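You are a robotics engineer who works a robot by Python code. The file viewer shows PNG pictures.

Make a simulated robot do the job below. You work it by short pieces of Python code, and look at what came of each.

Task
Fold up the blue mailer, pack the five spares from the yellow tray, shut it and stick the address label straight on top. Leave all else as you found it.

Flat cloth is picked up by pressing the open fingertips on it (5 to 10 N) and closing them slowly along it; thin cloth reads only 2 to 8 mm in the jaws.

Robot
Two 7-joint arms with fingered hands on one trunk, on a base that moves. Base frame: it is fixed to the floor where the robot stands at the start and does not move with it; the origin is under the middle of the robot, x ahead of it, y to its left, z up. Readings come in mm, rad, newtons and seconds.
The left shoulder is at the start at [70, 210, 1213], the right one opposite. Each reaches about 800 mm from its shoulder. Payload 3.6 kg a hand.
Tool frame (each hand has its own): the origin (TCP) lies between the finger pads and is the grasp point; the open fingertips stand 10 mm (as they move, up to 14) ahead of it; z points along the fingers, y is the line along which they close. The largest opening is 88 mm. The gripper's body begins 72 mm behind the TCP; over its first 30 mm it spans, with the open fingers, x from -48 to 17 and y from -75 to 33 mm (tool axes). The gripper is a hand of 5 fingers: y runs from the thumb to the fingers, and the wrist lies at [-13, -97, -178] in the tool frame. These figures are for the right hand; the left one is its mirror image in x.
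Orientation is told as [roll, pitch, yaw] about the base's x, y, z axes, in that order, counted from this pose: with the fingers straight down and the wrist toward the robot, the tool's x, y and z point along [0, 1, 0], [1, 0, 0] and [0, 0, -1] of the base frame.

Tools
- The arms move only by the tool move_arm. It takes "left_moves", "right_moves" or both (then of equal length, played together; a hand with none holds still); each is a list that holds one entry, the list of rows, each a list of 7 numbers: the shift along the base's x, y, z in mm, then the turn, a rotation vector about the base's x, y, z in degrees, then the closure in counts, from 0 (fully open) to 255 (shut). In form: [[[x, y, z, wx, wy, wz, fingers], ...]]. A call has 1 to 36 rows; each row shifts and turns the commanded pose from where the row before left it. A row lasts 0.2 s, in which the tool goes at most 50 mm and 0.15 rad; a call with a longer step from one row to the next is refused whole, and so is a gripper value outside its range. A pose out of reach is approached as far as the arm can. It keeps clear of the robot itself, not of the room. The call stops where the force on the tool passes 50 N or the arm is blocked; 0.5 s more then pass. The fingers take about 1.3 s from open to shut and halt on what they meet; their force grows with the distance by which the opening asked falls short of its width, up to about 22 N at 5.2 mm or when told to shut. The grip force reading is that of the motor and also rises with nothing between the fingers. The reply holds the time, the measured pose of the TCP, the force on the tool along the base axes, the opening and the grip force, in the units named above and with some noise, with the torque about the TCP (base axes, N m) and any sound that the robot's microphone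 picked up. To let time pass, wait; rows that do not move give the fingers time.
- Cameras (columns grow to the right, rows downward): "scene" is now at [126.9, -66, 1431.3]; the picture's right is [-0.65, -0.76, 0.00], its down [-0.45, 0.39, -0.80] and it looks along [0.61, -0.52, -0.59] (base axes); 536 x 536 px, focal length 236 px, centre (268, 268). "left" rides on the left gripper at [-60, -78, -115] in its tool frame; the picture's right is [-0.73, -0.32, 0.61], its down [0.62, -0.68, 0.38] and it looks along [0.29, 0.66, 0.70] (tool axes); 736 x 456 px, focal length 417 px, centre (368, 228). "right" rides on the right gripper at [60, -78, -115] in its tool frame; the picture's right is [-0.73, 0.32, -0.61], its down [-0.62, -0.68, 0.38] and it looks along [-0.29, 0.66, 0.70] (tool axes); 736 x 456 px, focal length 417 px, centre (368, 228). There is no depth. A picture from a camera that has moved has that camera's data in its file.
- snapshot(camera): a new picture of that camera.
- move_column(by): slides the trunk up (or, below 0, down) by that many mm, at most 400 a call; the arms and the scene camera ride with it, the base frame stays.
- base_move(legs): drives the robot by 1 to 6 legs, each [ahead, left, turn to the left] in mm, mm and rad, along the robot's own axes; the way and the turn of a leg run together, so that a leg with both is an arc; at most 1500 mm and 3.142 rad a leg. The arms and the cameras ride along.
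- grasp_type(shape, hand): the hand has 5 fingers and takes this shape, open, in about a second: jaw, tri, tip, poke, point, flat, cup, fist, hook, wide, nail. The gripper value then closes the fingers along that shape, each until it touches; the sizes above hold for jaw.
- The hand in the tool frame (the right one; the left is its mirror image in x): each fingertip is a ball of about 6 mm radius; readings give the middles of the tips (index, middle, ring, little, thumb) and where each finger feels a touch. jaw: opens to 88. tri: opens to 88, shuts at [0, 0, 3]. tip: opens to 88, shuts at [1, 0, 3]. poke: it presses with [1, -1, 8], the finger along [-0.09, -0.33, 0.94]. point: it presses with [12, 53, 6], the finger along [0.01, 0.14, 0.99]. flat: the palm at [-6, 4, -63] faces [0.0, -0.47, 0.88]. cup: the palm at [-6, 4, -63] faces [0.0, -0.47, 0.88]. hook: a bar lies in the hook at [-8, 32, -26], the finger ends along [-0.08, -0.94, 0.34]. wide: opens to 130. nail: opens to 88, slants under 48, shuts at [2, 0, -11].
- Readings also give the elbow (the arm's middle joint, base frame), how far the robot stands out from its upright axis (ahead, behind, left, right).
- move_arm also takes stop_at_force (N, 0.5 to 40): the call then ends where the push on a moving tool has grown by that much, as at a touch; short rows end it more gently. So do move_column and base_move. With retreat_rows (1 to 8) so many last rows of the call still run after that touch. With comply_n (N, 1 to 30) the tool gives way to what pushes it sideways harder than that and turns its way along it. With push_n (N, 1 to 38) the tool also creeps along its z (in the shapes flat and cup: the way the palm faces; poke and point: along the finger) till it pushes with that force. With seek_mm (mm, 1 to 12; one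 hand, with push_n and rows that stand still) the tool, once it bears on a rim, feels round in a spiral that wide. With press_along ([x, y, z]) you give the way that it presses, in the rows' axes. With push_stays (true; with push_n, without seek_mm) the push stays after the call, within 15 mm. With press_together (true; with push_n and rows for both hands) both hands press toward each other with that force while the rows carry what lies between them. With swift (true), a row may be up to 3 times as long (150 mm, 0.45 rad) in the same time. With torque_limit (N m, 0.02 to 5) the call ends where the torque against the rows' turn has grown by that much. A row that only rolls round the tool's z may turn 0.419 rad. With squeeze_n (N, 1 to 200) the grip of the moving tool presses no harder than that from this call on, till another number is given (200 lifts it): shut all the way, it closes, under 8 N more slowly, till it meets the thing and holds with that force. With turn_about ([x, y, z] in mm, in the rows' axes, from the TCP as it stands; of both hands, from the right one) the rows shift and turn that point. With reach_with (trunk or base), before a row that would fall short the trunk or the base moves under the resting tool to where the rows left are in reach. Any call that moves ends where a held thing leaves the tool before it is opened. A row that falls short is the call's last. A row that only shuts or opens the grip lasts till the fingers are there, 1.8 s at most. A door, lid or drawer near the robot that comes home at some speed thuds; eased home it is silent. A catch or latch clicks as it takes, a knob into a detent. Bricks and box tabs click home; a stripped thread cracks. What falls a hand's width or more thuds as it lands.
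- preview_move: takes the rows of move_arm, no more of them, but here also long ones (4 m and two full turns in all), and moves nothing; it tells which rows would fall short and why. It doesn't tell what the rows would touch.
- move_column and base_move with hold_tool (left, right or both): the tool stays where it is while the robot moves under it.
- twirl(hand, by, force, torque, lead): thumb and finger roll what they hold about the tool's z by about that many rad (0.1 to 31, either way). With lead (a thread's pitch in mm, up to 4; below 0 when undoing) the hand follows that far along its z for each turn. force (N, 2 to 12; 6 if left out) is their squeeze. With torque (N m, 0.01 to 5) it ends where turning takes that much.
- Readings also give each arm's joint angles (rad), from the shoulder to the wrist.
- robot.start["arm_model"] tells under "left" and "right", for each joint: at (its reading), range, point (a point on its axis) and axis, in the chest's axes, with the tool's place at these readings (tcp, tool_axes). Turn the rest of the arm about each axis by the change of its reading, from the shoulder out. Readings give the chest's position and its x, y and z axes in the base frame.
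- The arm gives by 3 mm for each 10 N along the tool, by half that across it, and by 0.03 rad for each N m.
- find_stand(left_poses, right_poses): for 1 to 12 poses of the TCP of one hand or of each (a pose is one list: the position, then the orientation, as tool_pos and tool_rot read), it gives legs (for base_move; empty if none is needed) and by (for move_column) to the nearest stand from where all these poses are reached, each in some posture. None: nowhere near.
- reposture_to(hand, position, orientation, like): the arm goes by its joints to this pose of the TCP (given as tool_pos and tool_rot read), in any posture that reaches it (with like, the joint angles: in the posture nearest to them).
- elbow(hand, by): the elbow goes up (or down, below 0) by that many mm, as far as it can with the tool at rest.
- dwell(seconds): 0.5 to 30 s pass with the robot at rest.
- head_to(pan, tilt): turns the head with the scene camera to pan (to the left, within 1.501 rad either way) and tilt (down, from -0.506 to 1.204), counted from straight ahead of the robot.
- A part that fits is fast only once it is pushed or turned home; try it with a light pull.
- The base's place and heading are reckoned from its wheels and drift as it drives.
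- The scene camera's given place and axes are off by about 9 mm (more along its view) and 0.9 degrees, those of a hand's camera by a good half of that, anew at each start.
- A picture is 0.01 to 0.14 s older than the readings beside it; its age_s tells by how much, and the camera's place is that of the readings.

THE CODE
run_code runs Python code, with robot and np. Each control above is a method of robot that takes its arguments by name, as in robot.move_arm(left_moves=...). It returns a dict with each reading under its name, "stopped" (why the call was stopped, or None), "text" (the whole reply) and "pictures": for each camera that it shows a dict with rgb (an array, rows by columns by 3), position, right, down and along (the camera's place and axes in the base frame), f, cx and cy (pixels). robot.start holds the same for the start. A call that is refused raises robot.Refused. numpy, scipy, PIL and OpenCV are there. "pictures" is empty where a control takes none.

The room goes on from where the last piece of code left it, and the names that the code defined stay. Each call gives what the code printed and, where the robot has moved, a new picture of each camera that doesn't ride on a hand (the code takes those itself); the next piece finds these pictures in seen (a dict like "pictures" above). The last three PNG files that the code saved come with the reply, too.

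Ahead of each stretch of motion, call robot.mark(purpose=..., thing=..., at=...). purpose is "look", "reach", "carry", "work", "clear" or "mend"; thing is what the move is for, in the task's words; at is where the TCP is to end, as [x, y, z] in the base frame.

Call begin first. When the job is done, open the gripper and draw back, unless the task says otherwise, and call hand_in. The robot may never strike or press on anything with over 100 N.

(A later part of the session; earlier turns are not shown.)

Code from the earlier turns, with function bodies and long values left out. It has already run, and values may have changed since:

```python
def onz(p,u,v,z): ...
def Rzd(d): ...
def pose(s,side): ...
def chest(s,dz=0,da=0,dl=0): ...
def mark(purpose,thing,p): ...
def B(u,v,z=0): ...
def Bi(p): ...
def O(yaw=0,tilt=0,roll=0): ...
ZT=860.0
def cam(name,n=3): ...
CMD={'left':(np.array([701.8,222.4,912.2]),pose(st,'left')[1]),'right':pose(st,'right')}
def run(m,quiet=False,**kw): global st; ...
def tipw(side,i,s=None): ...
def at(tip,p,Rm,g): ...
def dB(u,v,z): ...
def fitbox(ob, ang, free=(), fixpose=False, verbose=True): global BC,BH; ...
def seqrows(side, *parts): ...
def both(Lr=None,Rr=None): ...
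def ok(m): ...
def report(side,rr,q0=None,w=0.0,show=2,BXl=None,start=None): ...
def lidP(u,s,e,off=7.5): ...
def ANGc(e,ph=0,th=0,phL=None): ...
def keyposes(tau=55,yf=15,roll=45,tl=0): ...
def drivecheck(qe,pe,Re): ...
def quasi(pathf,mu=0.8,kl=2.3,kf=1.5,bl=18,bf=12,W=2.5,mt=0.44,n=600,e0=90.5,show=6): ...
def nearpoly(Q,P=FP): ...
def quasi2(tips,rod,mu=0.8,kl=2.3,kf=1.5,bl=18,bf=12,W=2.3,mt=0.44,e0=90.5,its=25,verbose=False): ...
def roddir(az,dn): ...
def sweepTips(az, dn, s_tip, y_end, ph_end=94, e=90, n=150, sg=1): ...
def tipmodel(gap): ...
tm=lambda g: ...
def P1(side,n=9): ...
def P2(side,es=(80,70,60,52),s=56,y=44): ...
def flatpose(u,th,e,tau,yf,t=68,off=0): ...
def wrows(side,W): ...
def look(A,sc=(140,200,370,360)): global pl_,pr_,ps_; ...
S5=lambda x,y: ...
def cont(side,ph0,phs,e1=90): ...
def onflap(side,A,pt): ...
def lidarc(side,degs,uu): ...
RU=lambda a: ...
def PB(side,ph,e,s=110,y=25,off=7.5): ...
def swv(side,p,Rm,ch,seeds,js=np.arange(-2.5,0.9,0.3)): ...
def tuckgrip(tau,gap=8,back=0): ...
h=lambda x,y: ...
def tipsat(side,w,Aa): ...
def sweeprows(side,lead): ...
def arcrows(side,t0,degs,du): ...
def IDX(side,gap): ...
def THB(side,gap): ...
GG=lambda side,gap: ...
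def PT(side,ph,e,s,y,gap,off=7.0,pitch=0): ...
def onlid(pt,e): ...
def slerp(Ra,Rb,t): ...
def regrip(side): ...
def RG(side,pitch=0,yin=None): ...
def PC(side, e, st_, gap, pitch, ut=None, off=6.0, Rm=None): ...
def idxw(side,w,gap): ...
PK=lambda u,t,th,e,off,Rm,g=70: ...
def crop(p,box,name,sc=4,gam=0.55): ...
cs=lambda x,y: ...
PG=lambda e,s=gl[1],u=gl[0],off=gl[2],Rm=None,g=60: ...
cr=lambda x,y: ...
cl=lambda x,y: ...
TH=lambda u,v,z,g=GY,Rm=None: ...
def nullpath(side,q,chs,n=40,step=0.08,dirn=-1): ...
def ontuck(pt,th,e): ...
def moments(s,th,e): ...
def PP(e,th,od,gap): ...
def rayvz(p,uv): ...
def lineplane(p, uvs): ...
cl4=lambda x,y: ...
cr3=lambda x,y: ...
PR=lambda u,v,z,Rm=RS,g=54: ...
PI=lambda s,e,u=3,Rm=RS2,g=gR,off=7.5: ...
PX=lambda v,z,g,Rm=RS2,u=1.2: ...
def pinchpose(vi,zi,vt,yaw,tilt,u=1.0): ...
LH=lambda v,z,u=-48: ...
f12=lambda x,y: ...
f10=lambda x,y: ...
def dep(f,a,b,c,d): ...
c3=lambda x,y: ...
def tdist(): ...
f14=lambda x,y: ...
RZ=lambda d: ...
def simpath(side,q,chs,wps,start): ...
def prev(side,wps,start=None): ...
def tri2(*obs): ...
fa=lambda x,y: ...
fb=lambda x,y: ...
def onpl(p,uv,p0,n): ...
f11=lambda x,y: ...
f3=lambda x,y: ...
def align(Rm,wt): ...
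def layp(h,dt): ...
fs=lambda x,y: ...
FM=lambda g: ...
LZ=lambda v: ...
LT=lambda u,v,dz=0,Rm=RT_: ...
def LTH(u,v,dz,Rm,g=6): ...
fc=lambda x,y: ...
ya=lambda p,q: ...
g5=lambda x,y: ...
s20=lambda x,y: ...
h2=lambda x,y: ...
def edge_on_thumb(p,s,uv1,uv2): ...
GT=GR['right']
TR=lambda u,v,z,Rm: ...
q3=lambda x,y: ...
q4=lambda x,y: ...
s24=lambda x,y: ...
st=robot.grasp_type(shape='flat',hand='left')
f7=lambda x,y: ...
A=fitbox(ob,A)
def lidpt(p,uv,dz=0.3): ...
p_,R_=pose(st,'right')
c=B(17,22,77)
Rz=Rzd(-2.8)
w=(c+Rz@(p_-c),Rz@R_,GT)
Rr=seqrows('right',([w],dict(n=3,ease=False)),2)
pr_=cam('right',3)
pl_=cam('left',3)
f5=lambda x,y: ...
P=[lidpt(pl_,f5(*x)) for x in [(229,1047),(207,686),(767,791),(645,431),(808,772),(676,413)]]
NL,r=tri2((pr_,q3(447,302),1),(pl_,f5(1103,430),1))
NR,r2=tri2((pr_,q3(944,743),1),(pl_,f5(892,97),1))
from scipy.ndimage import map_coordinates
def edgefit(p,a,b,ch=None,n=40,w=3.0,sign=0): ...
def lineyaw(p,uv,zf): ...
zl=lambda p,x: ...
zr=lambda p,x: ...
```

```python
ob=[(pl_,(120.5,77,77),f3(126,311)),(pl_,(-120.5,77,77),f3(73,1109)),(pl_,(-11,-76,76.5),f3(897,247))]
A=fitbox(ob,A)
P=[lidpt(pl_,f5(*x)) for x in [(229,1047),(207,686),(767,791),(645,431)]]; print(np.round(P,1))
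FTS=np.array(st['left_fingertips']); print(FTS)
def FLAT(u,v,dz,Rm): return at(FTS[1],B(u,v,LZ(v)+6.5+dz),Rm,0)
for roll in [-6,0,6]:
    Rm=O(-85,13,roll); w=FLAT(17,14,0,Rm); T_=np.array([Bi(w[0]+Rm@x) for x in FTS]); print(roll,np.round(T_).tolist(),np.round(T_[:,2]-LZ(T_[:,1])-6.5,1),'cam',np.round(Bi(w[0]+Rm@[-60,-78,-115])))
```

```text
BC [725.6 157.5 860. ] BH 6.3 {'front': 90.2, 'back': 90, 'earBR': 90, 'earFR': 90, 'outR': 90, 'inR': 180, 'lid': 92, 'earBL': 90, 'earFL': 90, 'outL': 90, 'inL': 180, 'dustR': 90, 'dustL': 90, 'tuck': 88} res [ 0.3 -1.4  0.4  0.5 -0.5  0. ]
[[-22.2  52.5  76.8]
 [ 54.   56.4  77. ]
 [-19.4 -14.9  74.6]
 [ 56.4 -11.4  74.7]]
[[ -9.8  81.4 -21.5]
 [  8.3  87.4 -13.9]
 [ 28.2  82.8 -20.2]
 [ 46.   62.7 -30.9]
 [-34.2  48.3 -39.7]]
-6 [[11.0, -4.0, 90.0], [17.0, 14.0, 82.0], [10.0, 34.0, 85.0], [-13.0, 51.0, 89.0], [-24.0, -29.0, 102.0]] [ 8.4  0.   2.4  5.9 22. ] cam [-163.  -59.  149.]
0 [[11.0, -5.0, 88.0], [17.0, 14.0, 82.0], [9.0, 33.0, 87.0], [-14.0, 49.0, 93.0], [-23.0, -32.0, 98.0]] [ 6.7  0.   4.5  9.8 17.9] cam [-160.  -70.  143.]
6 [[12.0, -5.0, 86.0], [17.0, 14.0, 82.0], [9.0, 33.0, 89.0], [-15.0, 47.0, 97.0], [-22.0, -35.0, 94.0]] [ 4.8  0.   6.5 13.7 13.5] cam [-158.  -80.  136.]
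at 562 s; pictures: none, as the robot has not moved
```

```python
RF=O(-85,15,2); CMD['left']=pose(st,'left')
w0=FLAT(17,7,7,RF); w1=FLAT(-5,14,38,RF)
Lr=seqrows('left',([w1,w0],dict(vmax=30)))
chs=chest(st); q=simpath('left',st['left_joint angles'],chs,[w1,w0],CMD['left']); print(q)
m=both(Lr,None); mark('work','address label',FLAT(17,7,0,RF)[0])
if ok(m):
    run(m,quiet=True); print([np.round(Bi(tipw('left',i))).tolist() for i in range(5)])
    run(both([[0,0,0,0,0,0,0]]*7,None),push_n=15,press_along=[0,0,-1],push_stays=True)
    print([np.round(Bi(tipw('left',i))).tolist() for i in range(5)],Bi(tipw('right',4)))
    pr_=cam('right',3); ps_=cam('scene',5); pl_=cam('left',3)
    crop(pr_,(0,100,500,456),'a.png',3,0.6); crop(ps_,(170,250,320,350),'b.png',8,1.0); crop(pl_,(200,0,736,400),'c.png',3,0.8)
```

```text
(array([ 1.4,  0.6, -2. ,  1.3, -0.4,  0.5,  1.6]), np.float64(0.49212890426442835), np.float64(3.606310639398066e-13), array([ 479.5,  494.1, 1210. ]))
5 rows: every row is in reach
[[11.0, -12.0, 93.0], [18.0, 7.0, 89.0], [9.0, 26.0, 93.0], [-15.0, 41.0, 99.0], [-23.0, -40.0, 102.0]]
  cmd-meas left [ 0.5 -0.  18.3]
t 565.5 stopped: None
  left [710.4 219.1 893.9] yaw -78.8 tilt 16.7 roll 2.3 F [-0.5  0.7 11.3] gap 0.1 gf 0.0 q [1.28, 0.61, -1.9, 1.21, -0.4, 0.56, 1.47]
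  right [679.5 135.6 981.7] yaw 26.3 tilt 66.9 roll -17.9 F [ 0.4  0.5 -0.1] gap 50.4 gf 0.0 q [0.22, 0.27, -0.95, 1.66, 1.53, 0.77, -1.42]
  > left_mean force: [0.13, 1.45, 5.95]
  > left_still pressing with: 15
  > left_touch: [[-10.0, 80.7, -18.9], [8.8, 91.3, -16.4], [26.5, 82.6, -17.9], -, -]
  > right_mean force: [-0.17, 0.05, 0.15]
  > left joints allow a turn about the tool's z of: [0.873, -3.665]
  > stops so far: 1, the hardest at 52 N
[[11.0, -13.0, 80.0], [18.0, 7.0, 78.0], [7.0, 24.0, 80.0], [-16.0, 41.0, 83.0], [-25.0, -41.0, 84.0]] [ 21.1 -57.1  91.5]
at 565 s; pictures: scene, a.png, b.png, c.png
```

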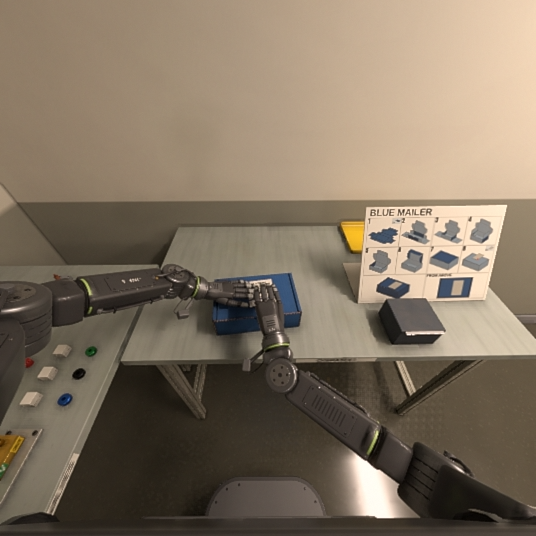

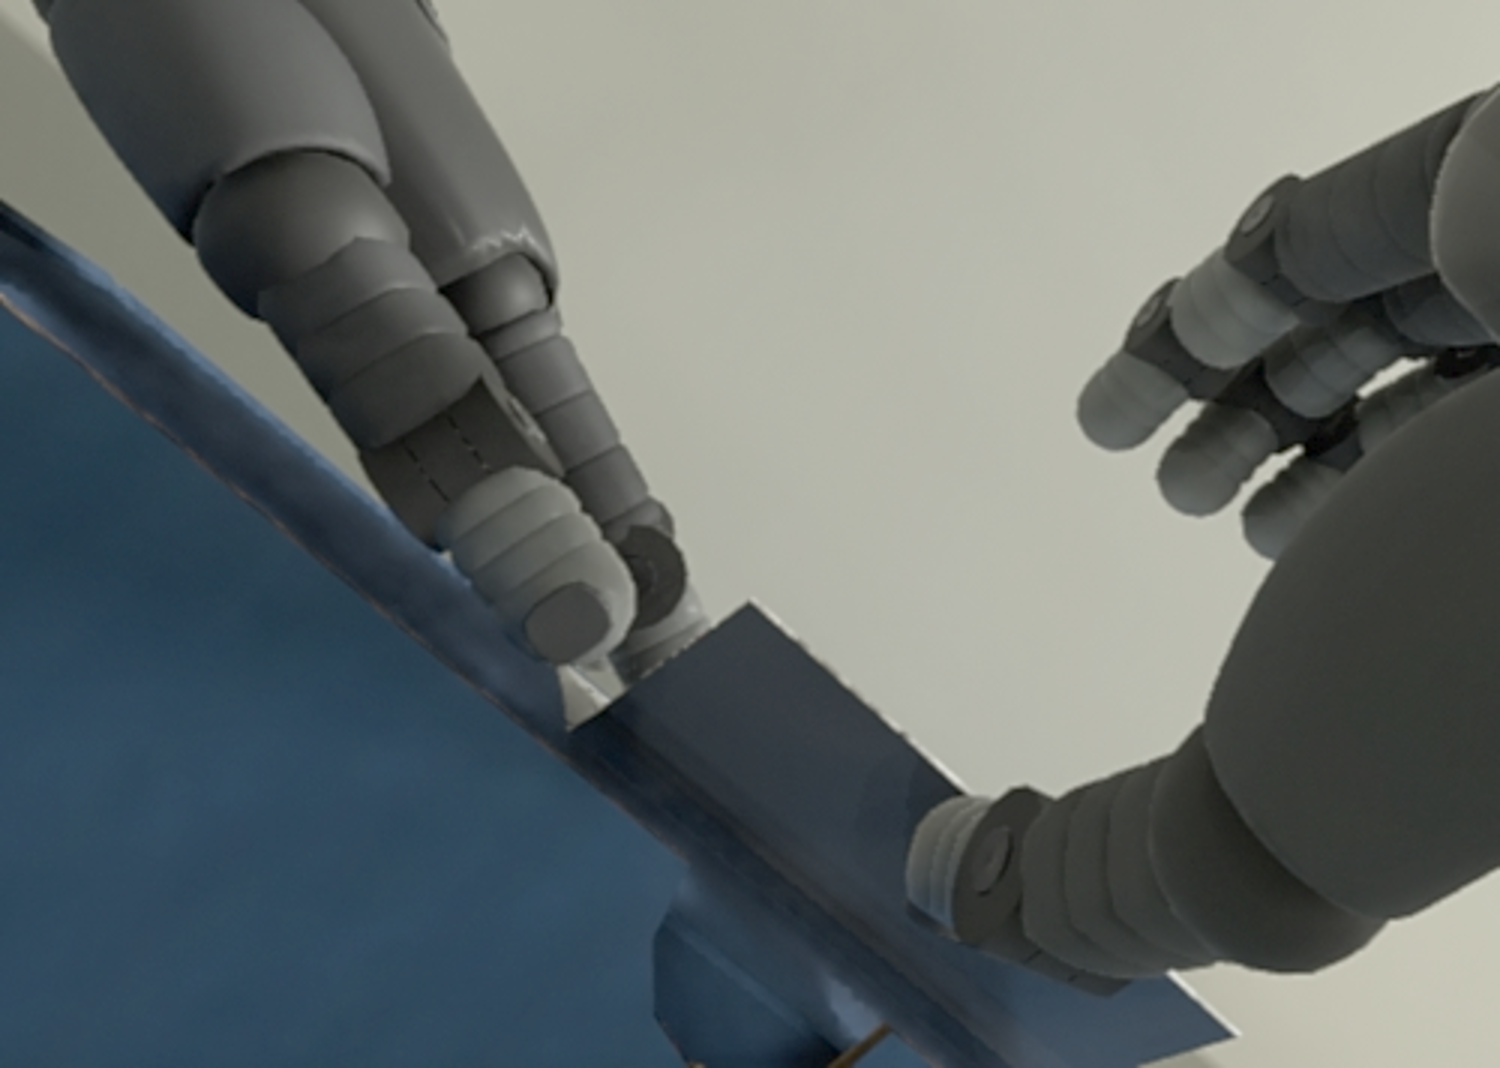

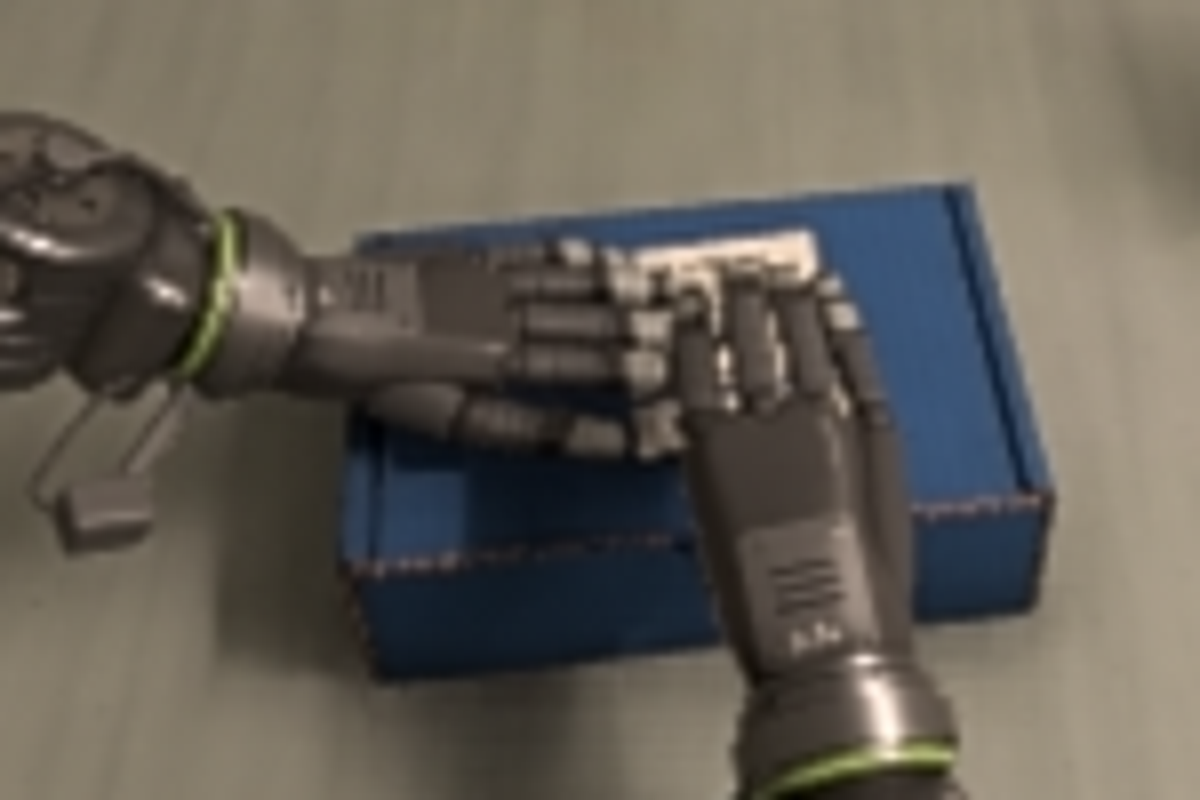

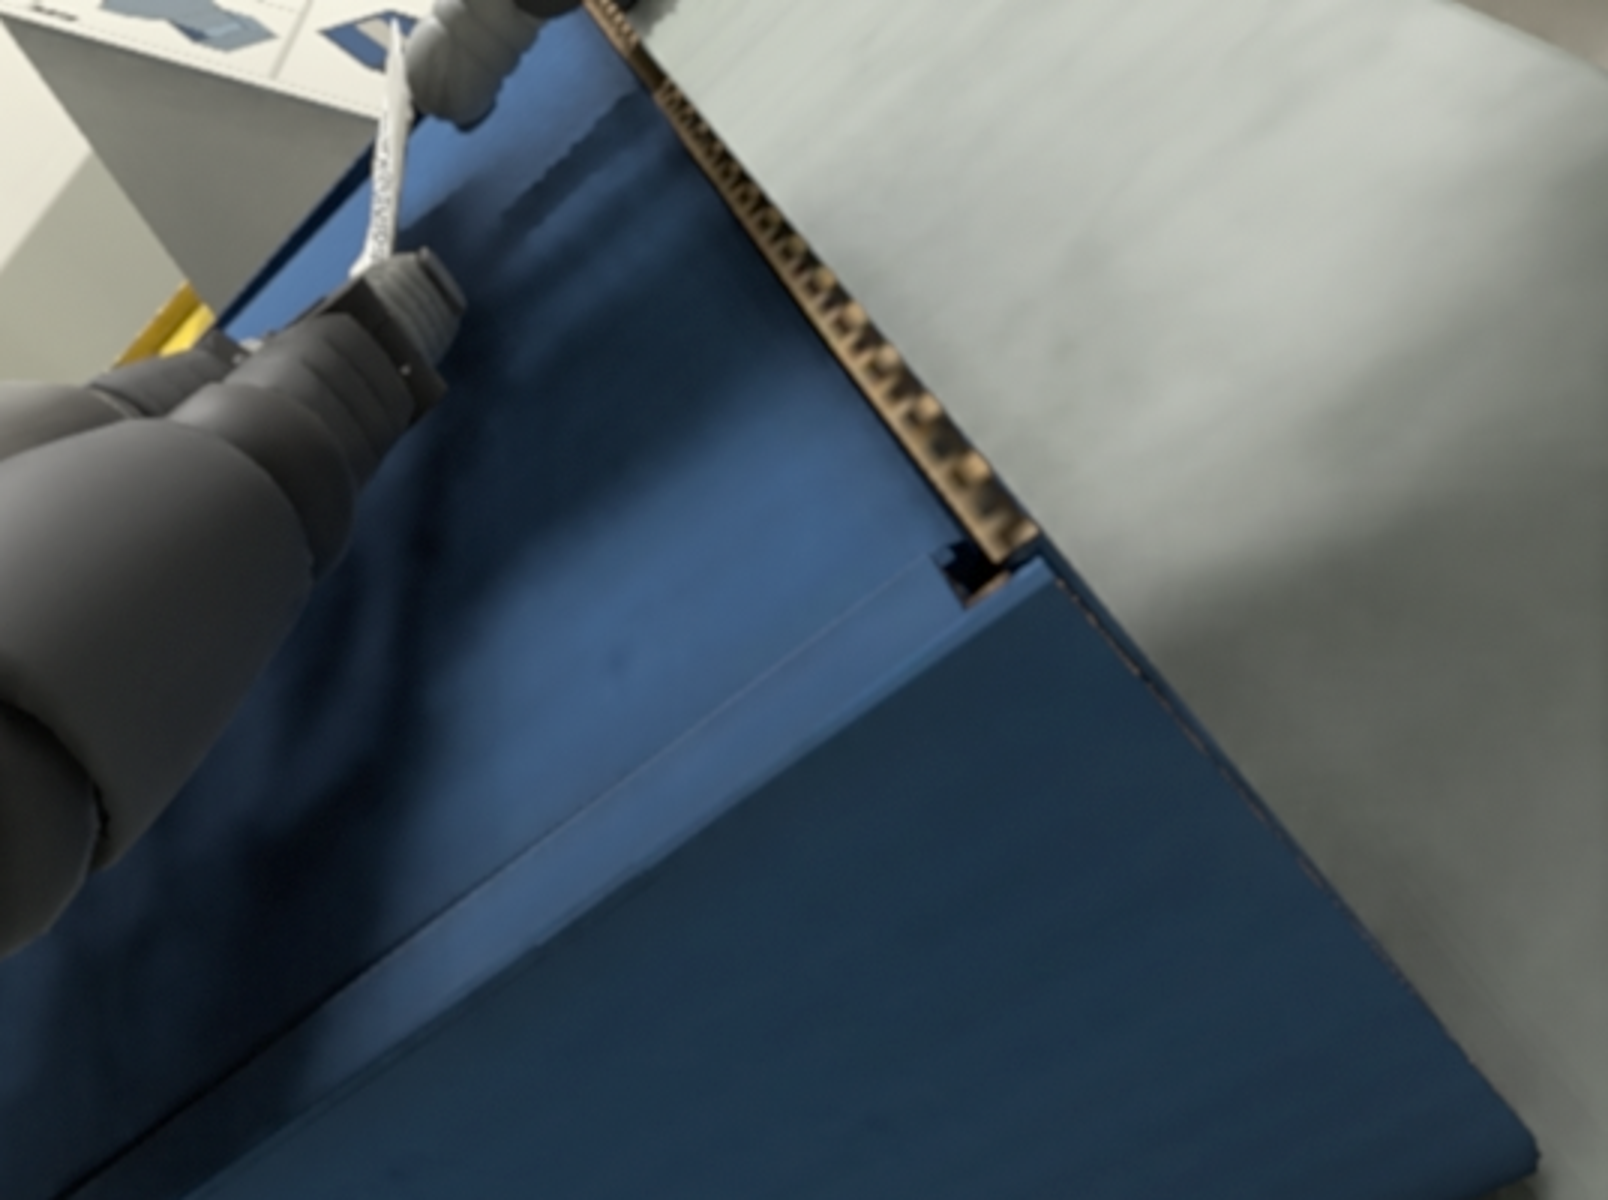

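```python
p_,R_=pose(st,'right'); CMD['right']=(p_,R_)
Rr=seqrows('right',2,([(p_+dB(0,-22,0),R_,GT)],dict(n=9,ease=False)))
mark('clear','address label',p_+dB(0,-22,0))
run(both(None,Rr),stop_at_force=11)
print([np.round(Bi(tipw('left',i))).tolist() for i in range(5)],Bi(tipw('right',4)))
pr_=cam('right',3); ps_=cam('scene',5); pl_=cam('left',3)
crop(pr_,(0,100,500,456),'a.png',3,0.6); crop(ps_,(170,250,320,350),'b.png',8,1.0); crop(pl_,(200,0,736,400),'c.png',3,0.8)
```

```text
cmd-meas right [-0.1 -0.1  0.7]
t 569.3 stopped: None
  left [711.8 218.5 896.9] yaw -78.7 tilt 17.2 roll 2.3 F [-1.   0.3 16. ] gap 0.1 gf 0.1 q [1.27, 0.61, -1.89, 1.21, -0.4, 0.57, 1.46]
  right [657.7 133.3 981. ] yaw 26.3 tilt 66.9 roll -17.9 F [-0.4 -0.2 -0.5] gap 50.4 gf 0.1 q [0.17, 0.29, -0.96, 1.73, 1.52, 0.78, -1.44]
  > left_still pressing with: 15
  > left_touch: [[-10.4, 78.5, -15.1], [8.7, 89.0, -13.3], [27.0, 81.7, -15.8], -, -]
  > right joints allow a turn about the tool's z of: [1.047, -1.571]
  > stops so far: 1, the hardest at 52 N
[[10.0, -11.0, 79.0], [17.0, 8.0, 80.0], [7.0, 26.0, 80.0], [-16.0, 42.0, 87.0], [-24.0, -40.0, 88.0]] [ 21.  -79.   90.8]
at 569 s; pictures: scene, a.png, b.png, c.png
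```

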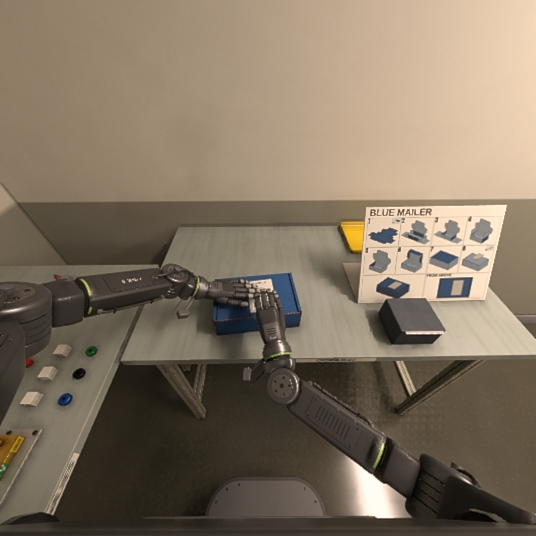

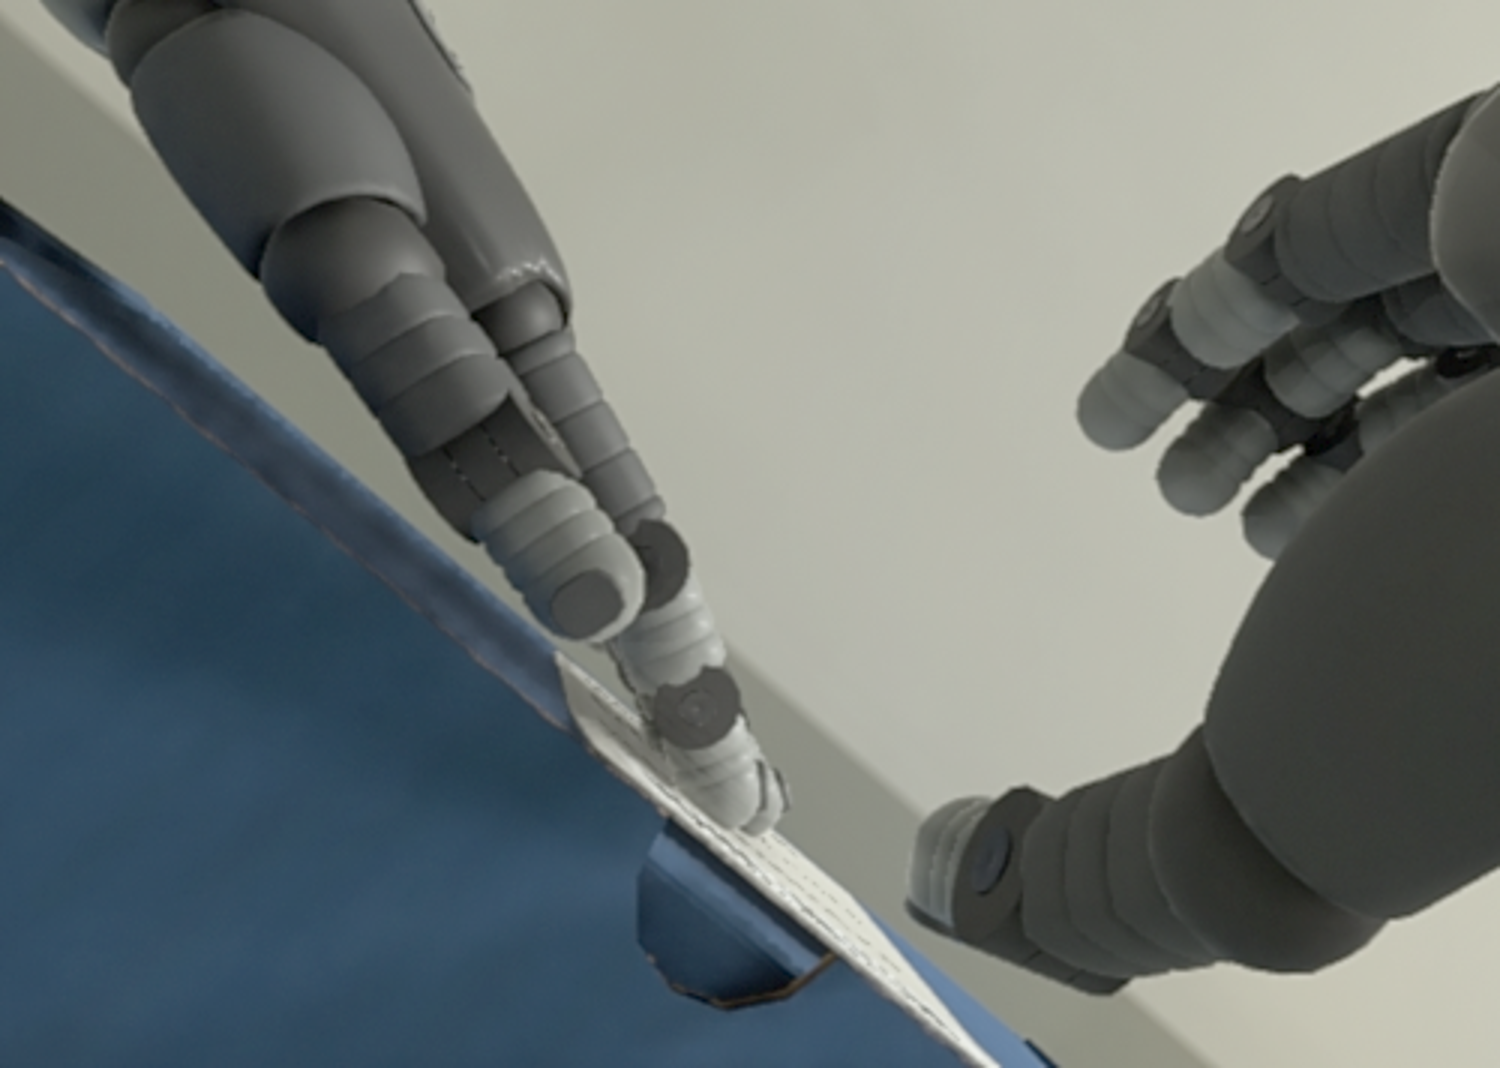

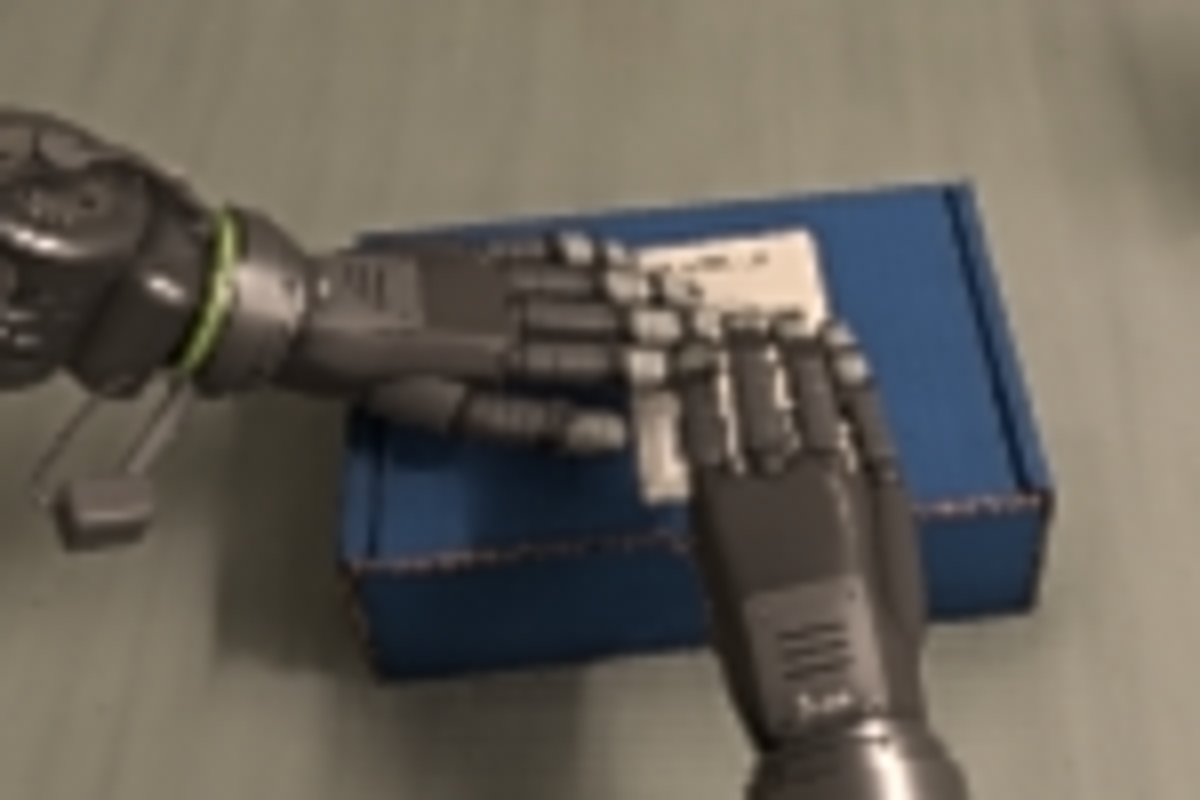

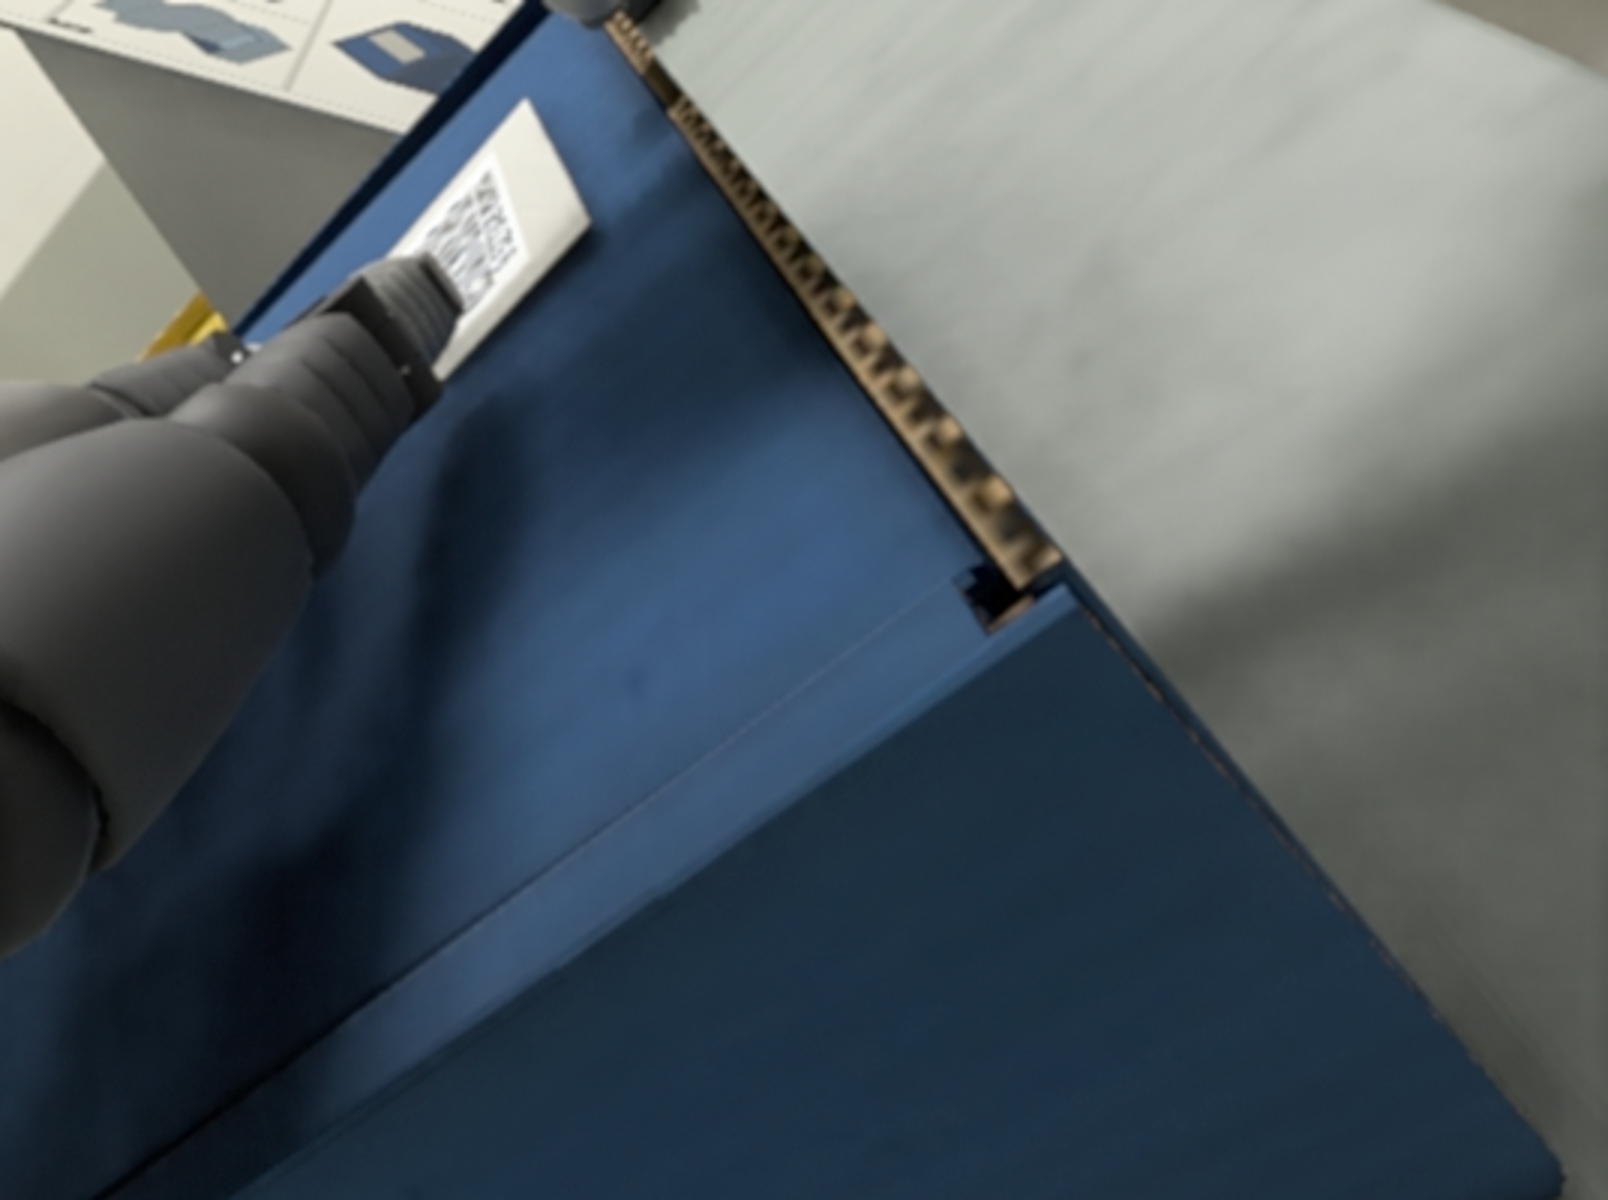

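```python
pL,RL=pose(st,'left'); CMD['left']=(pL+[0,0,-3],RF); RF2=O(-85,14,2)
print(Bi(pL),Bi(FLAT(17,7,0,RF)[0]))
def dabs(cur,pts,depth=11,hold=3):
    parts=[]
    for u,v in pts:
        n=1 if np.hypot(u-cur[0],v-cur[1])<40 else 2
        parts+=[([FLAT(cur[0],cur[1],7,RF2)],dict(n=1,ease=False)),([FLAT((cur[0]+u)/2,(cur[1]+v)/2,12,RF2),FLAT(u,v,8,RF2)],dict(n=n+1,ease=False)),([FLAT(u,v,-depth,RF2)],dict(n=2,ease=False)),hold]
        cur=(u,v)
    return parts
Lr=seqrows('left',2,*dabs((17,7),[(24,-30),(50,-28),(48,27)]))
p_,R_=pose(st,'right'); CMD['right']=(p_,R_); pE=B(135,-175,160); RE=O(16,58)
Rr=seqrows('right',([(p_+dB(8,-35,10),R_,GT),(pE,RE,0)],dict(n=7)))
report('right',Rr,show=100); report('left',Lr,show=100)
for uv in [(24,-30),(50,-28),(48,27)]:
    w=FLAT(*uv,-8,RF2); print(np.round([Bi(w[0]+RF2@x) for x in FTS]).tolist(),'cam',np.round(Bi(w[0]+RF2@[-60,-78,-115])))
m=both(Lr,Rr); mark('work','address label',FLAT(48,27,0,RF2)[0])
if ok(m):
    run(m); print([np.round(Bi(tipw('left',i))).tolist() for i in range(5)])
    pr_=cam('right',3); ps_=cam('scene',5)
    crop(pr_,(0,100,500,456),'a.png',3,0.6); crop(ps_,(170,250,320,350),'b.png',8,1.0)
```

```text
[-62.1  -7.   36.9] [-62.8  -7.8  45.2]
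6 [ 566.    4. 1020.] [-0.1  0.9 -0.7  2.3  1.8  0.6 -1.3] e0 m0.21 elb [ 215. -317. 1081.] card 269(22) lid-arm 223 hand 110(3) wall 580
min card, box-arm, box-hand, wall [270. 121.  21. 523.]
26 [734. 191. 896.] [ 1.3  0.5 -1.9  1.  -0.4  0.6  1.6] e0 m0.63 elb [ 493.  450. 1193.] card 312(13) lid-arm 2 hand -3(16) wall 402
min card, box-arm, box-hand, wall [312. -18. -28. 402.]
[[18.0, -49.0, 78.0], [24.0, -30.0, 72.0], [16.0, -11.0, 78.0], [-8.0, 4.0, 84.0], [-16.0, -77.0, 86.0]] cam [-153. -118.  128.]
[[44.0, -47.0, 78.0], [50.0, -28.0, 72.0], [42.0, -9.0, 78.0], [18.0, 6.0, 84.0], [10.0, -75.0, 86.0]] cam [-127. -116.  128.]
[[42.0, 8.0, 79.0], [48.0, 27.0, 74.0], [40.0, 46.0, 80.0], [16.0, 61.0, 86.0], [8.0, -20.0, 88.0]] cam [-129.  -61.  130.]
27 rows: every row is in reach
  cmd-meas left [ 0.9  0.5 -1.2]
  cmd-meas right [ 0.9  0.2 -0.8]
t 575.4 stopped: None
  left [733.2 190.6 897.5] yaw -78.7 tilt 15.6 roll 2.1 F [-0.4  0.4 11.1] gap 0.1 gf 0.0 q [1.3, 0.49, -1.92, 1.08, -0.4, 0.59, 1.52]
  right [ 565.6    3.9 1020.8] yaw 22.1 tilt 58.0 roll 0.5 F [-0.4  0.   0.6] gap 82.4 gf 0.1 q [-0.11, 0.94, -0.77, 2.31, 1.84, 0.65, -1.31]
  > left_mean force: [0.0, 2.78, 9.21]
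  > left_touch: [[-10.0, 81.2, -18.9], [10.2, 90.1, -15.3], [27.4, 82.0, -18.2], -, -]
  > right_mean force: [0.12, 0.02, 0.23]
  > left joints allow a turn about the tool's z of: [0.698, -3.316]
  > right joints allow a turn about the tool's z of: [1.92, -4.014]
  > stops so far: 1, the hardest at 52 N
[[41.0, 7.0, 80.0], [50.0, 27.0, 80.0], [40.0, 44.0, 82.0], [16.0, 60.0, 86.0], [7.0, -21.0, 88.0]]
at 575 s; pictures: scene, a.png, b.png
```

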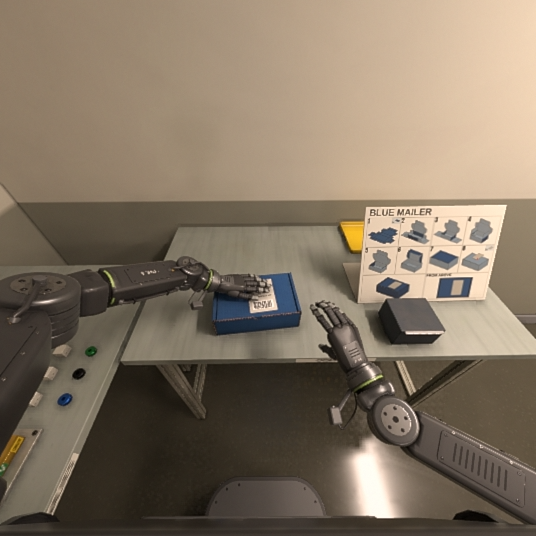

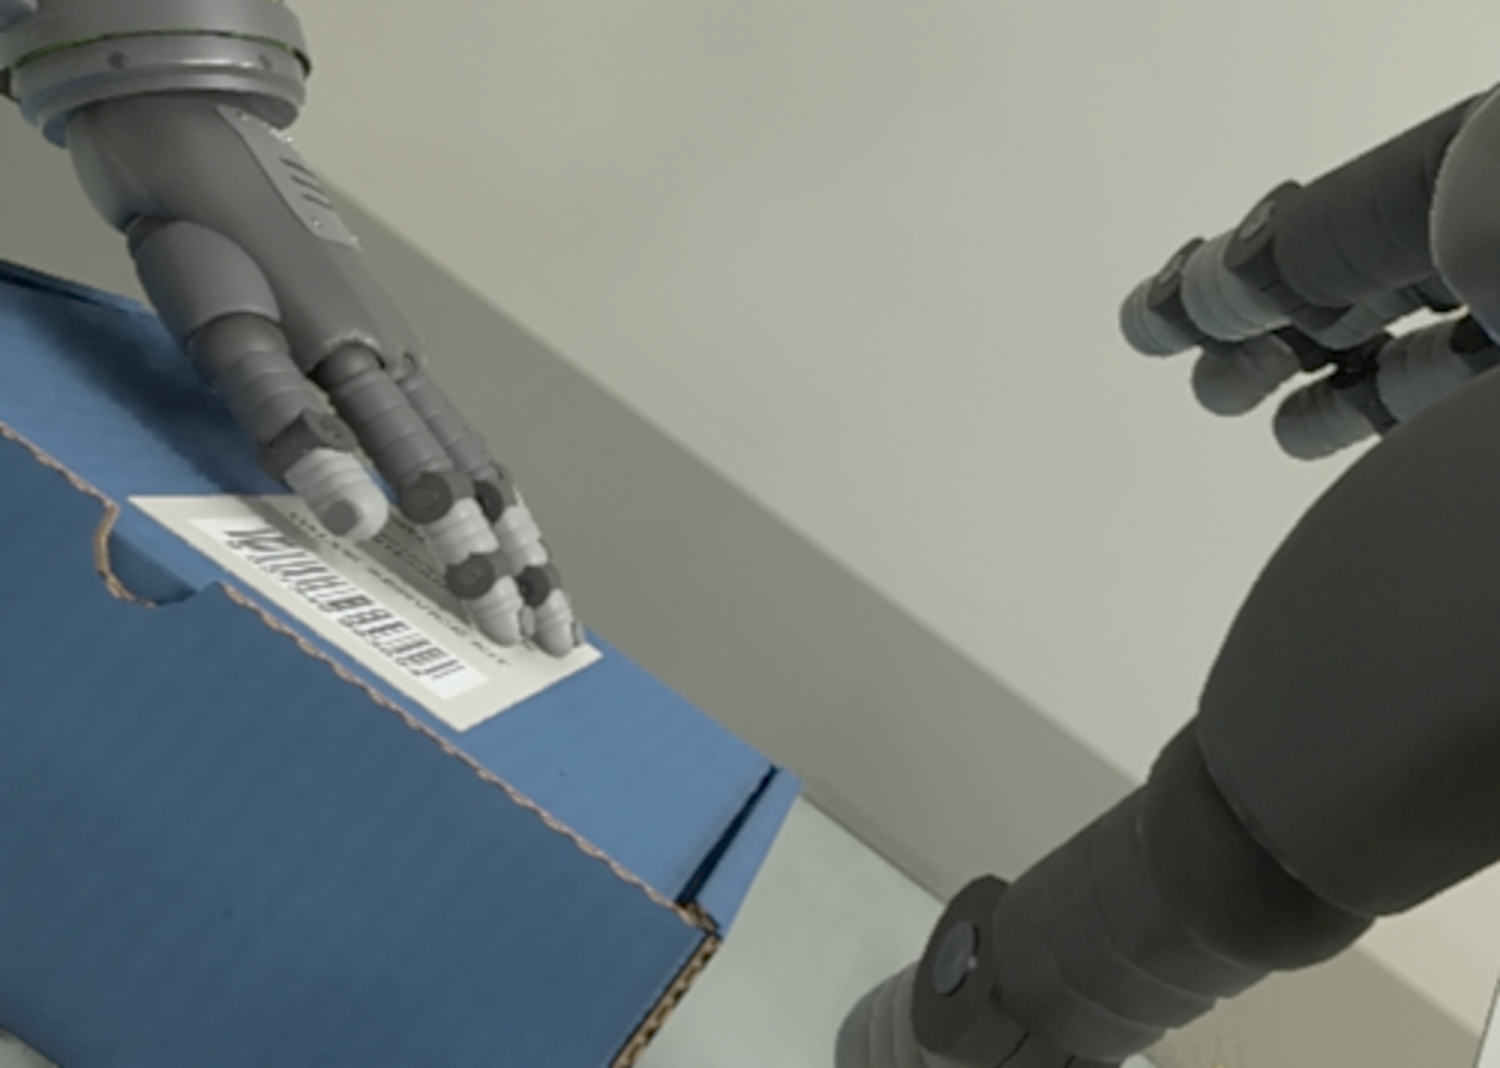

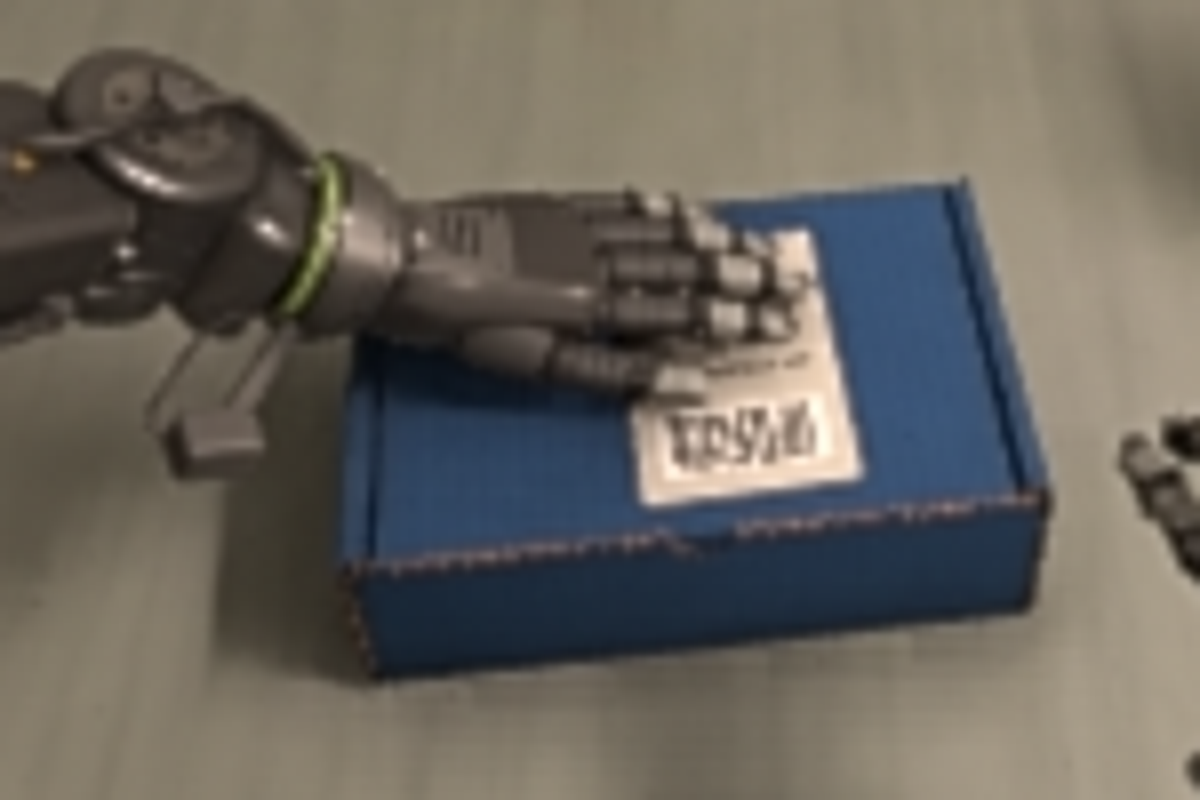

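```python
CMD['left']=FLAT(48,27,-11,RF2)[:2]
pF=B(-185,20,165); RFin=O(-68,15)
Lr=seqrows('left',*dabs((48,27),[(22,29),(-3,27),(0,-30)],depth=13))
m=both(Lr,None); mark('work','address label',FLAT(0,-30,0,RF2)[0])
if ok(m):
    run(m); print([np.round(Bi(tipw('left',i))).tolist() for i in range(5)])
    Lr=seqrows('left',([FLAT(0,-30,14,RF2)],dict(n=2,ease=False)),([(pF,RFin,0)],dict(vmax=38)))
    m=both(Lr,None); mark('clear','blue mailer',pF)
    if ok(m): run(m)
    pr_=cam('right',3); ps_=cam('scene',5); pl_=cam('left',3)
    crop(pr_,(0,100,500,456),'a.png',3,0.6); crop(ps_,(200,255,320,345),'b.png',10,1.0); crop(pl_,(330,0,736,400),'c.png',3,0.8)
```

```text
25 rows: every row is in reach
  cmd-meas left [-0.6 -0.1  0.3]
t 581.0 stopped: None
  left [672.8 232.6 892.1] yaw -78.3 tilt 15.8 roll 2.1 F [ 0.7  1.7 12.2] gap 0.1 gf 0.1 q [1.3, 0.73, -1.95, 1.42, -0.45, 0.46, 1.51]
  right [ 565.9    4.  1020.6] yaw 22.2 tilt 58.0 roll 0.3 F [-0.6  0.3 -0.4] gap 82.4 gf 0.1 q [-0.11, 0.94, -0.77, 2.31, 1.84, 0.65, -1.31]
  > left_mean force: [1.5, 1.46, 11.8]
  > left_touch: [[-9.7, 82.7, -19.3], [8.8, 91.0, -16.5], [28.5, 83.4, -18.7], -, -]
  > right_mean force: [-0.08, -0.17, -0.17]
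  > left joints allow a turn about the tool's z of: [4.712, -3.84]
  > stops so far: 1, the hardest at 52 N
[[-6.0, -48.0, 77.0], [1.0, -29.0, 77.0], [-9.0, -10.0, 78.0], [-33.0, 5.0, 80.0], [-41.0, -76.0, 82.0]]
7 rows: every row is in reach
  cmd-meas left [ 0.7 -2.3  5.2]
t 583.0 stopped: None
  left [ 724.5  345.9 1019.8] yaw -61.4 tilt 15.0 roll -0.1 F [0.3 0.5 0.1] gap 0.1 gf 0.0 q [1.69, 0.96, -2.11, 1.48, -0.46, 0.55, 1.83]
  right [ 567.8    4.8 1020.3] yaw 22.2 tilt 58.0 roll 0.3 F [-0.1  0.2 -0.2] gap 82.4 gf 0.1 q [-0.11, 0.94, -0.77, 2.31, 1.84, 0.65, -1.31]
  > left joints allow a turn about the tool's z of: [1.047, -0.524]
  > stops so far: 1, the hardest at 52 N
at 583 s; pictures: scene, a.png, b.png, c.png
```

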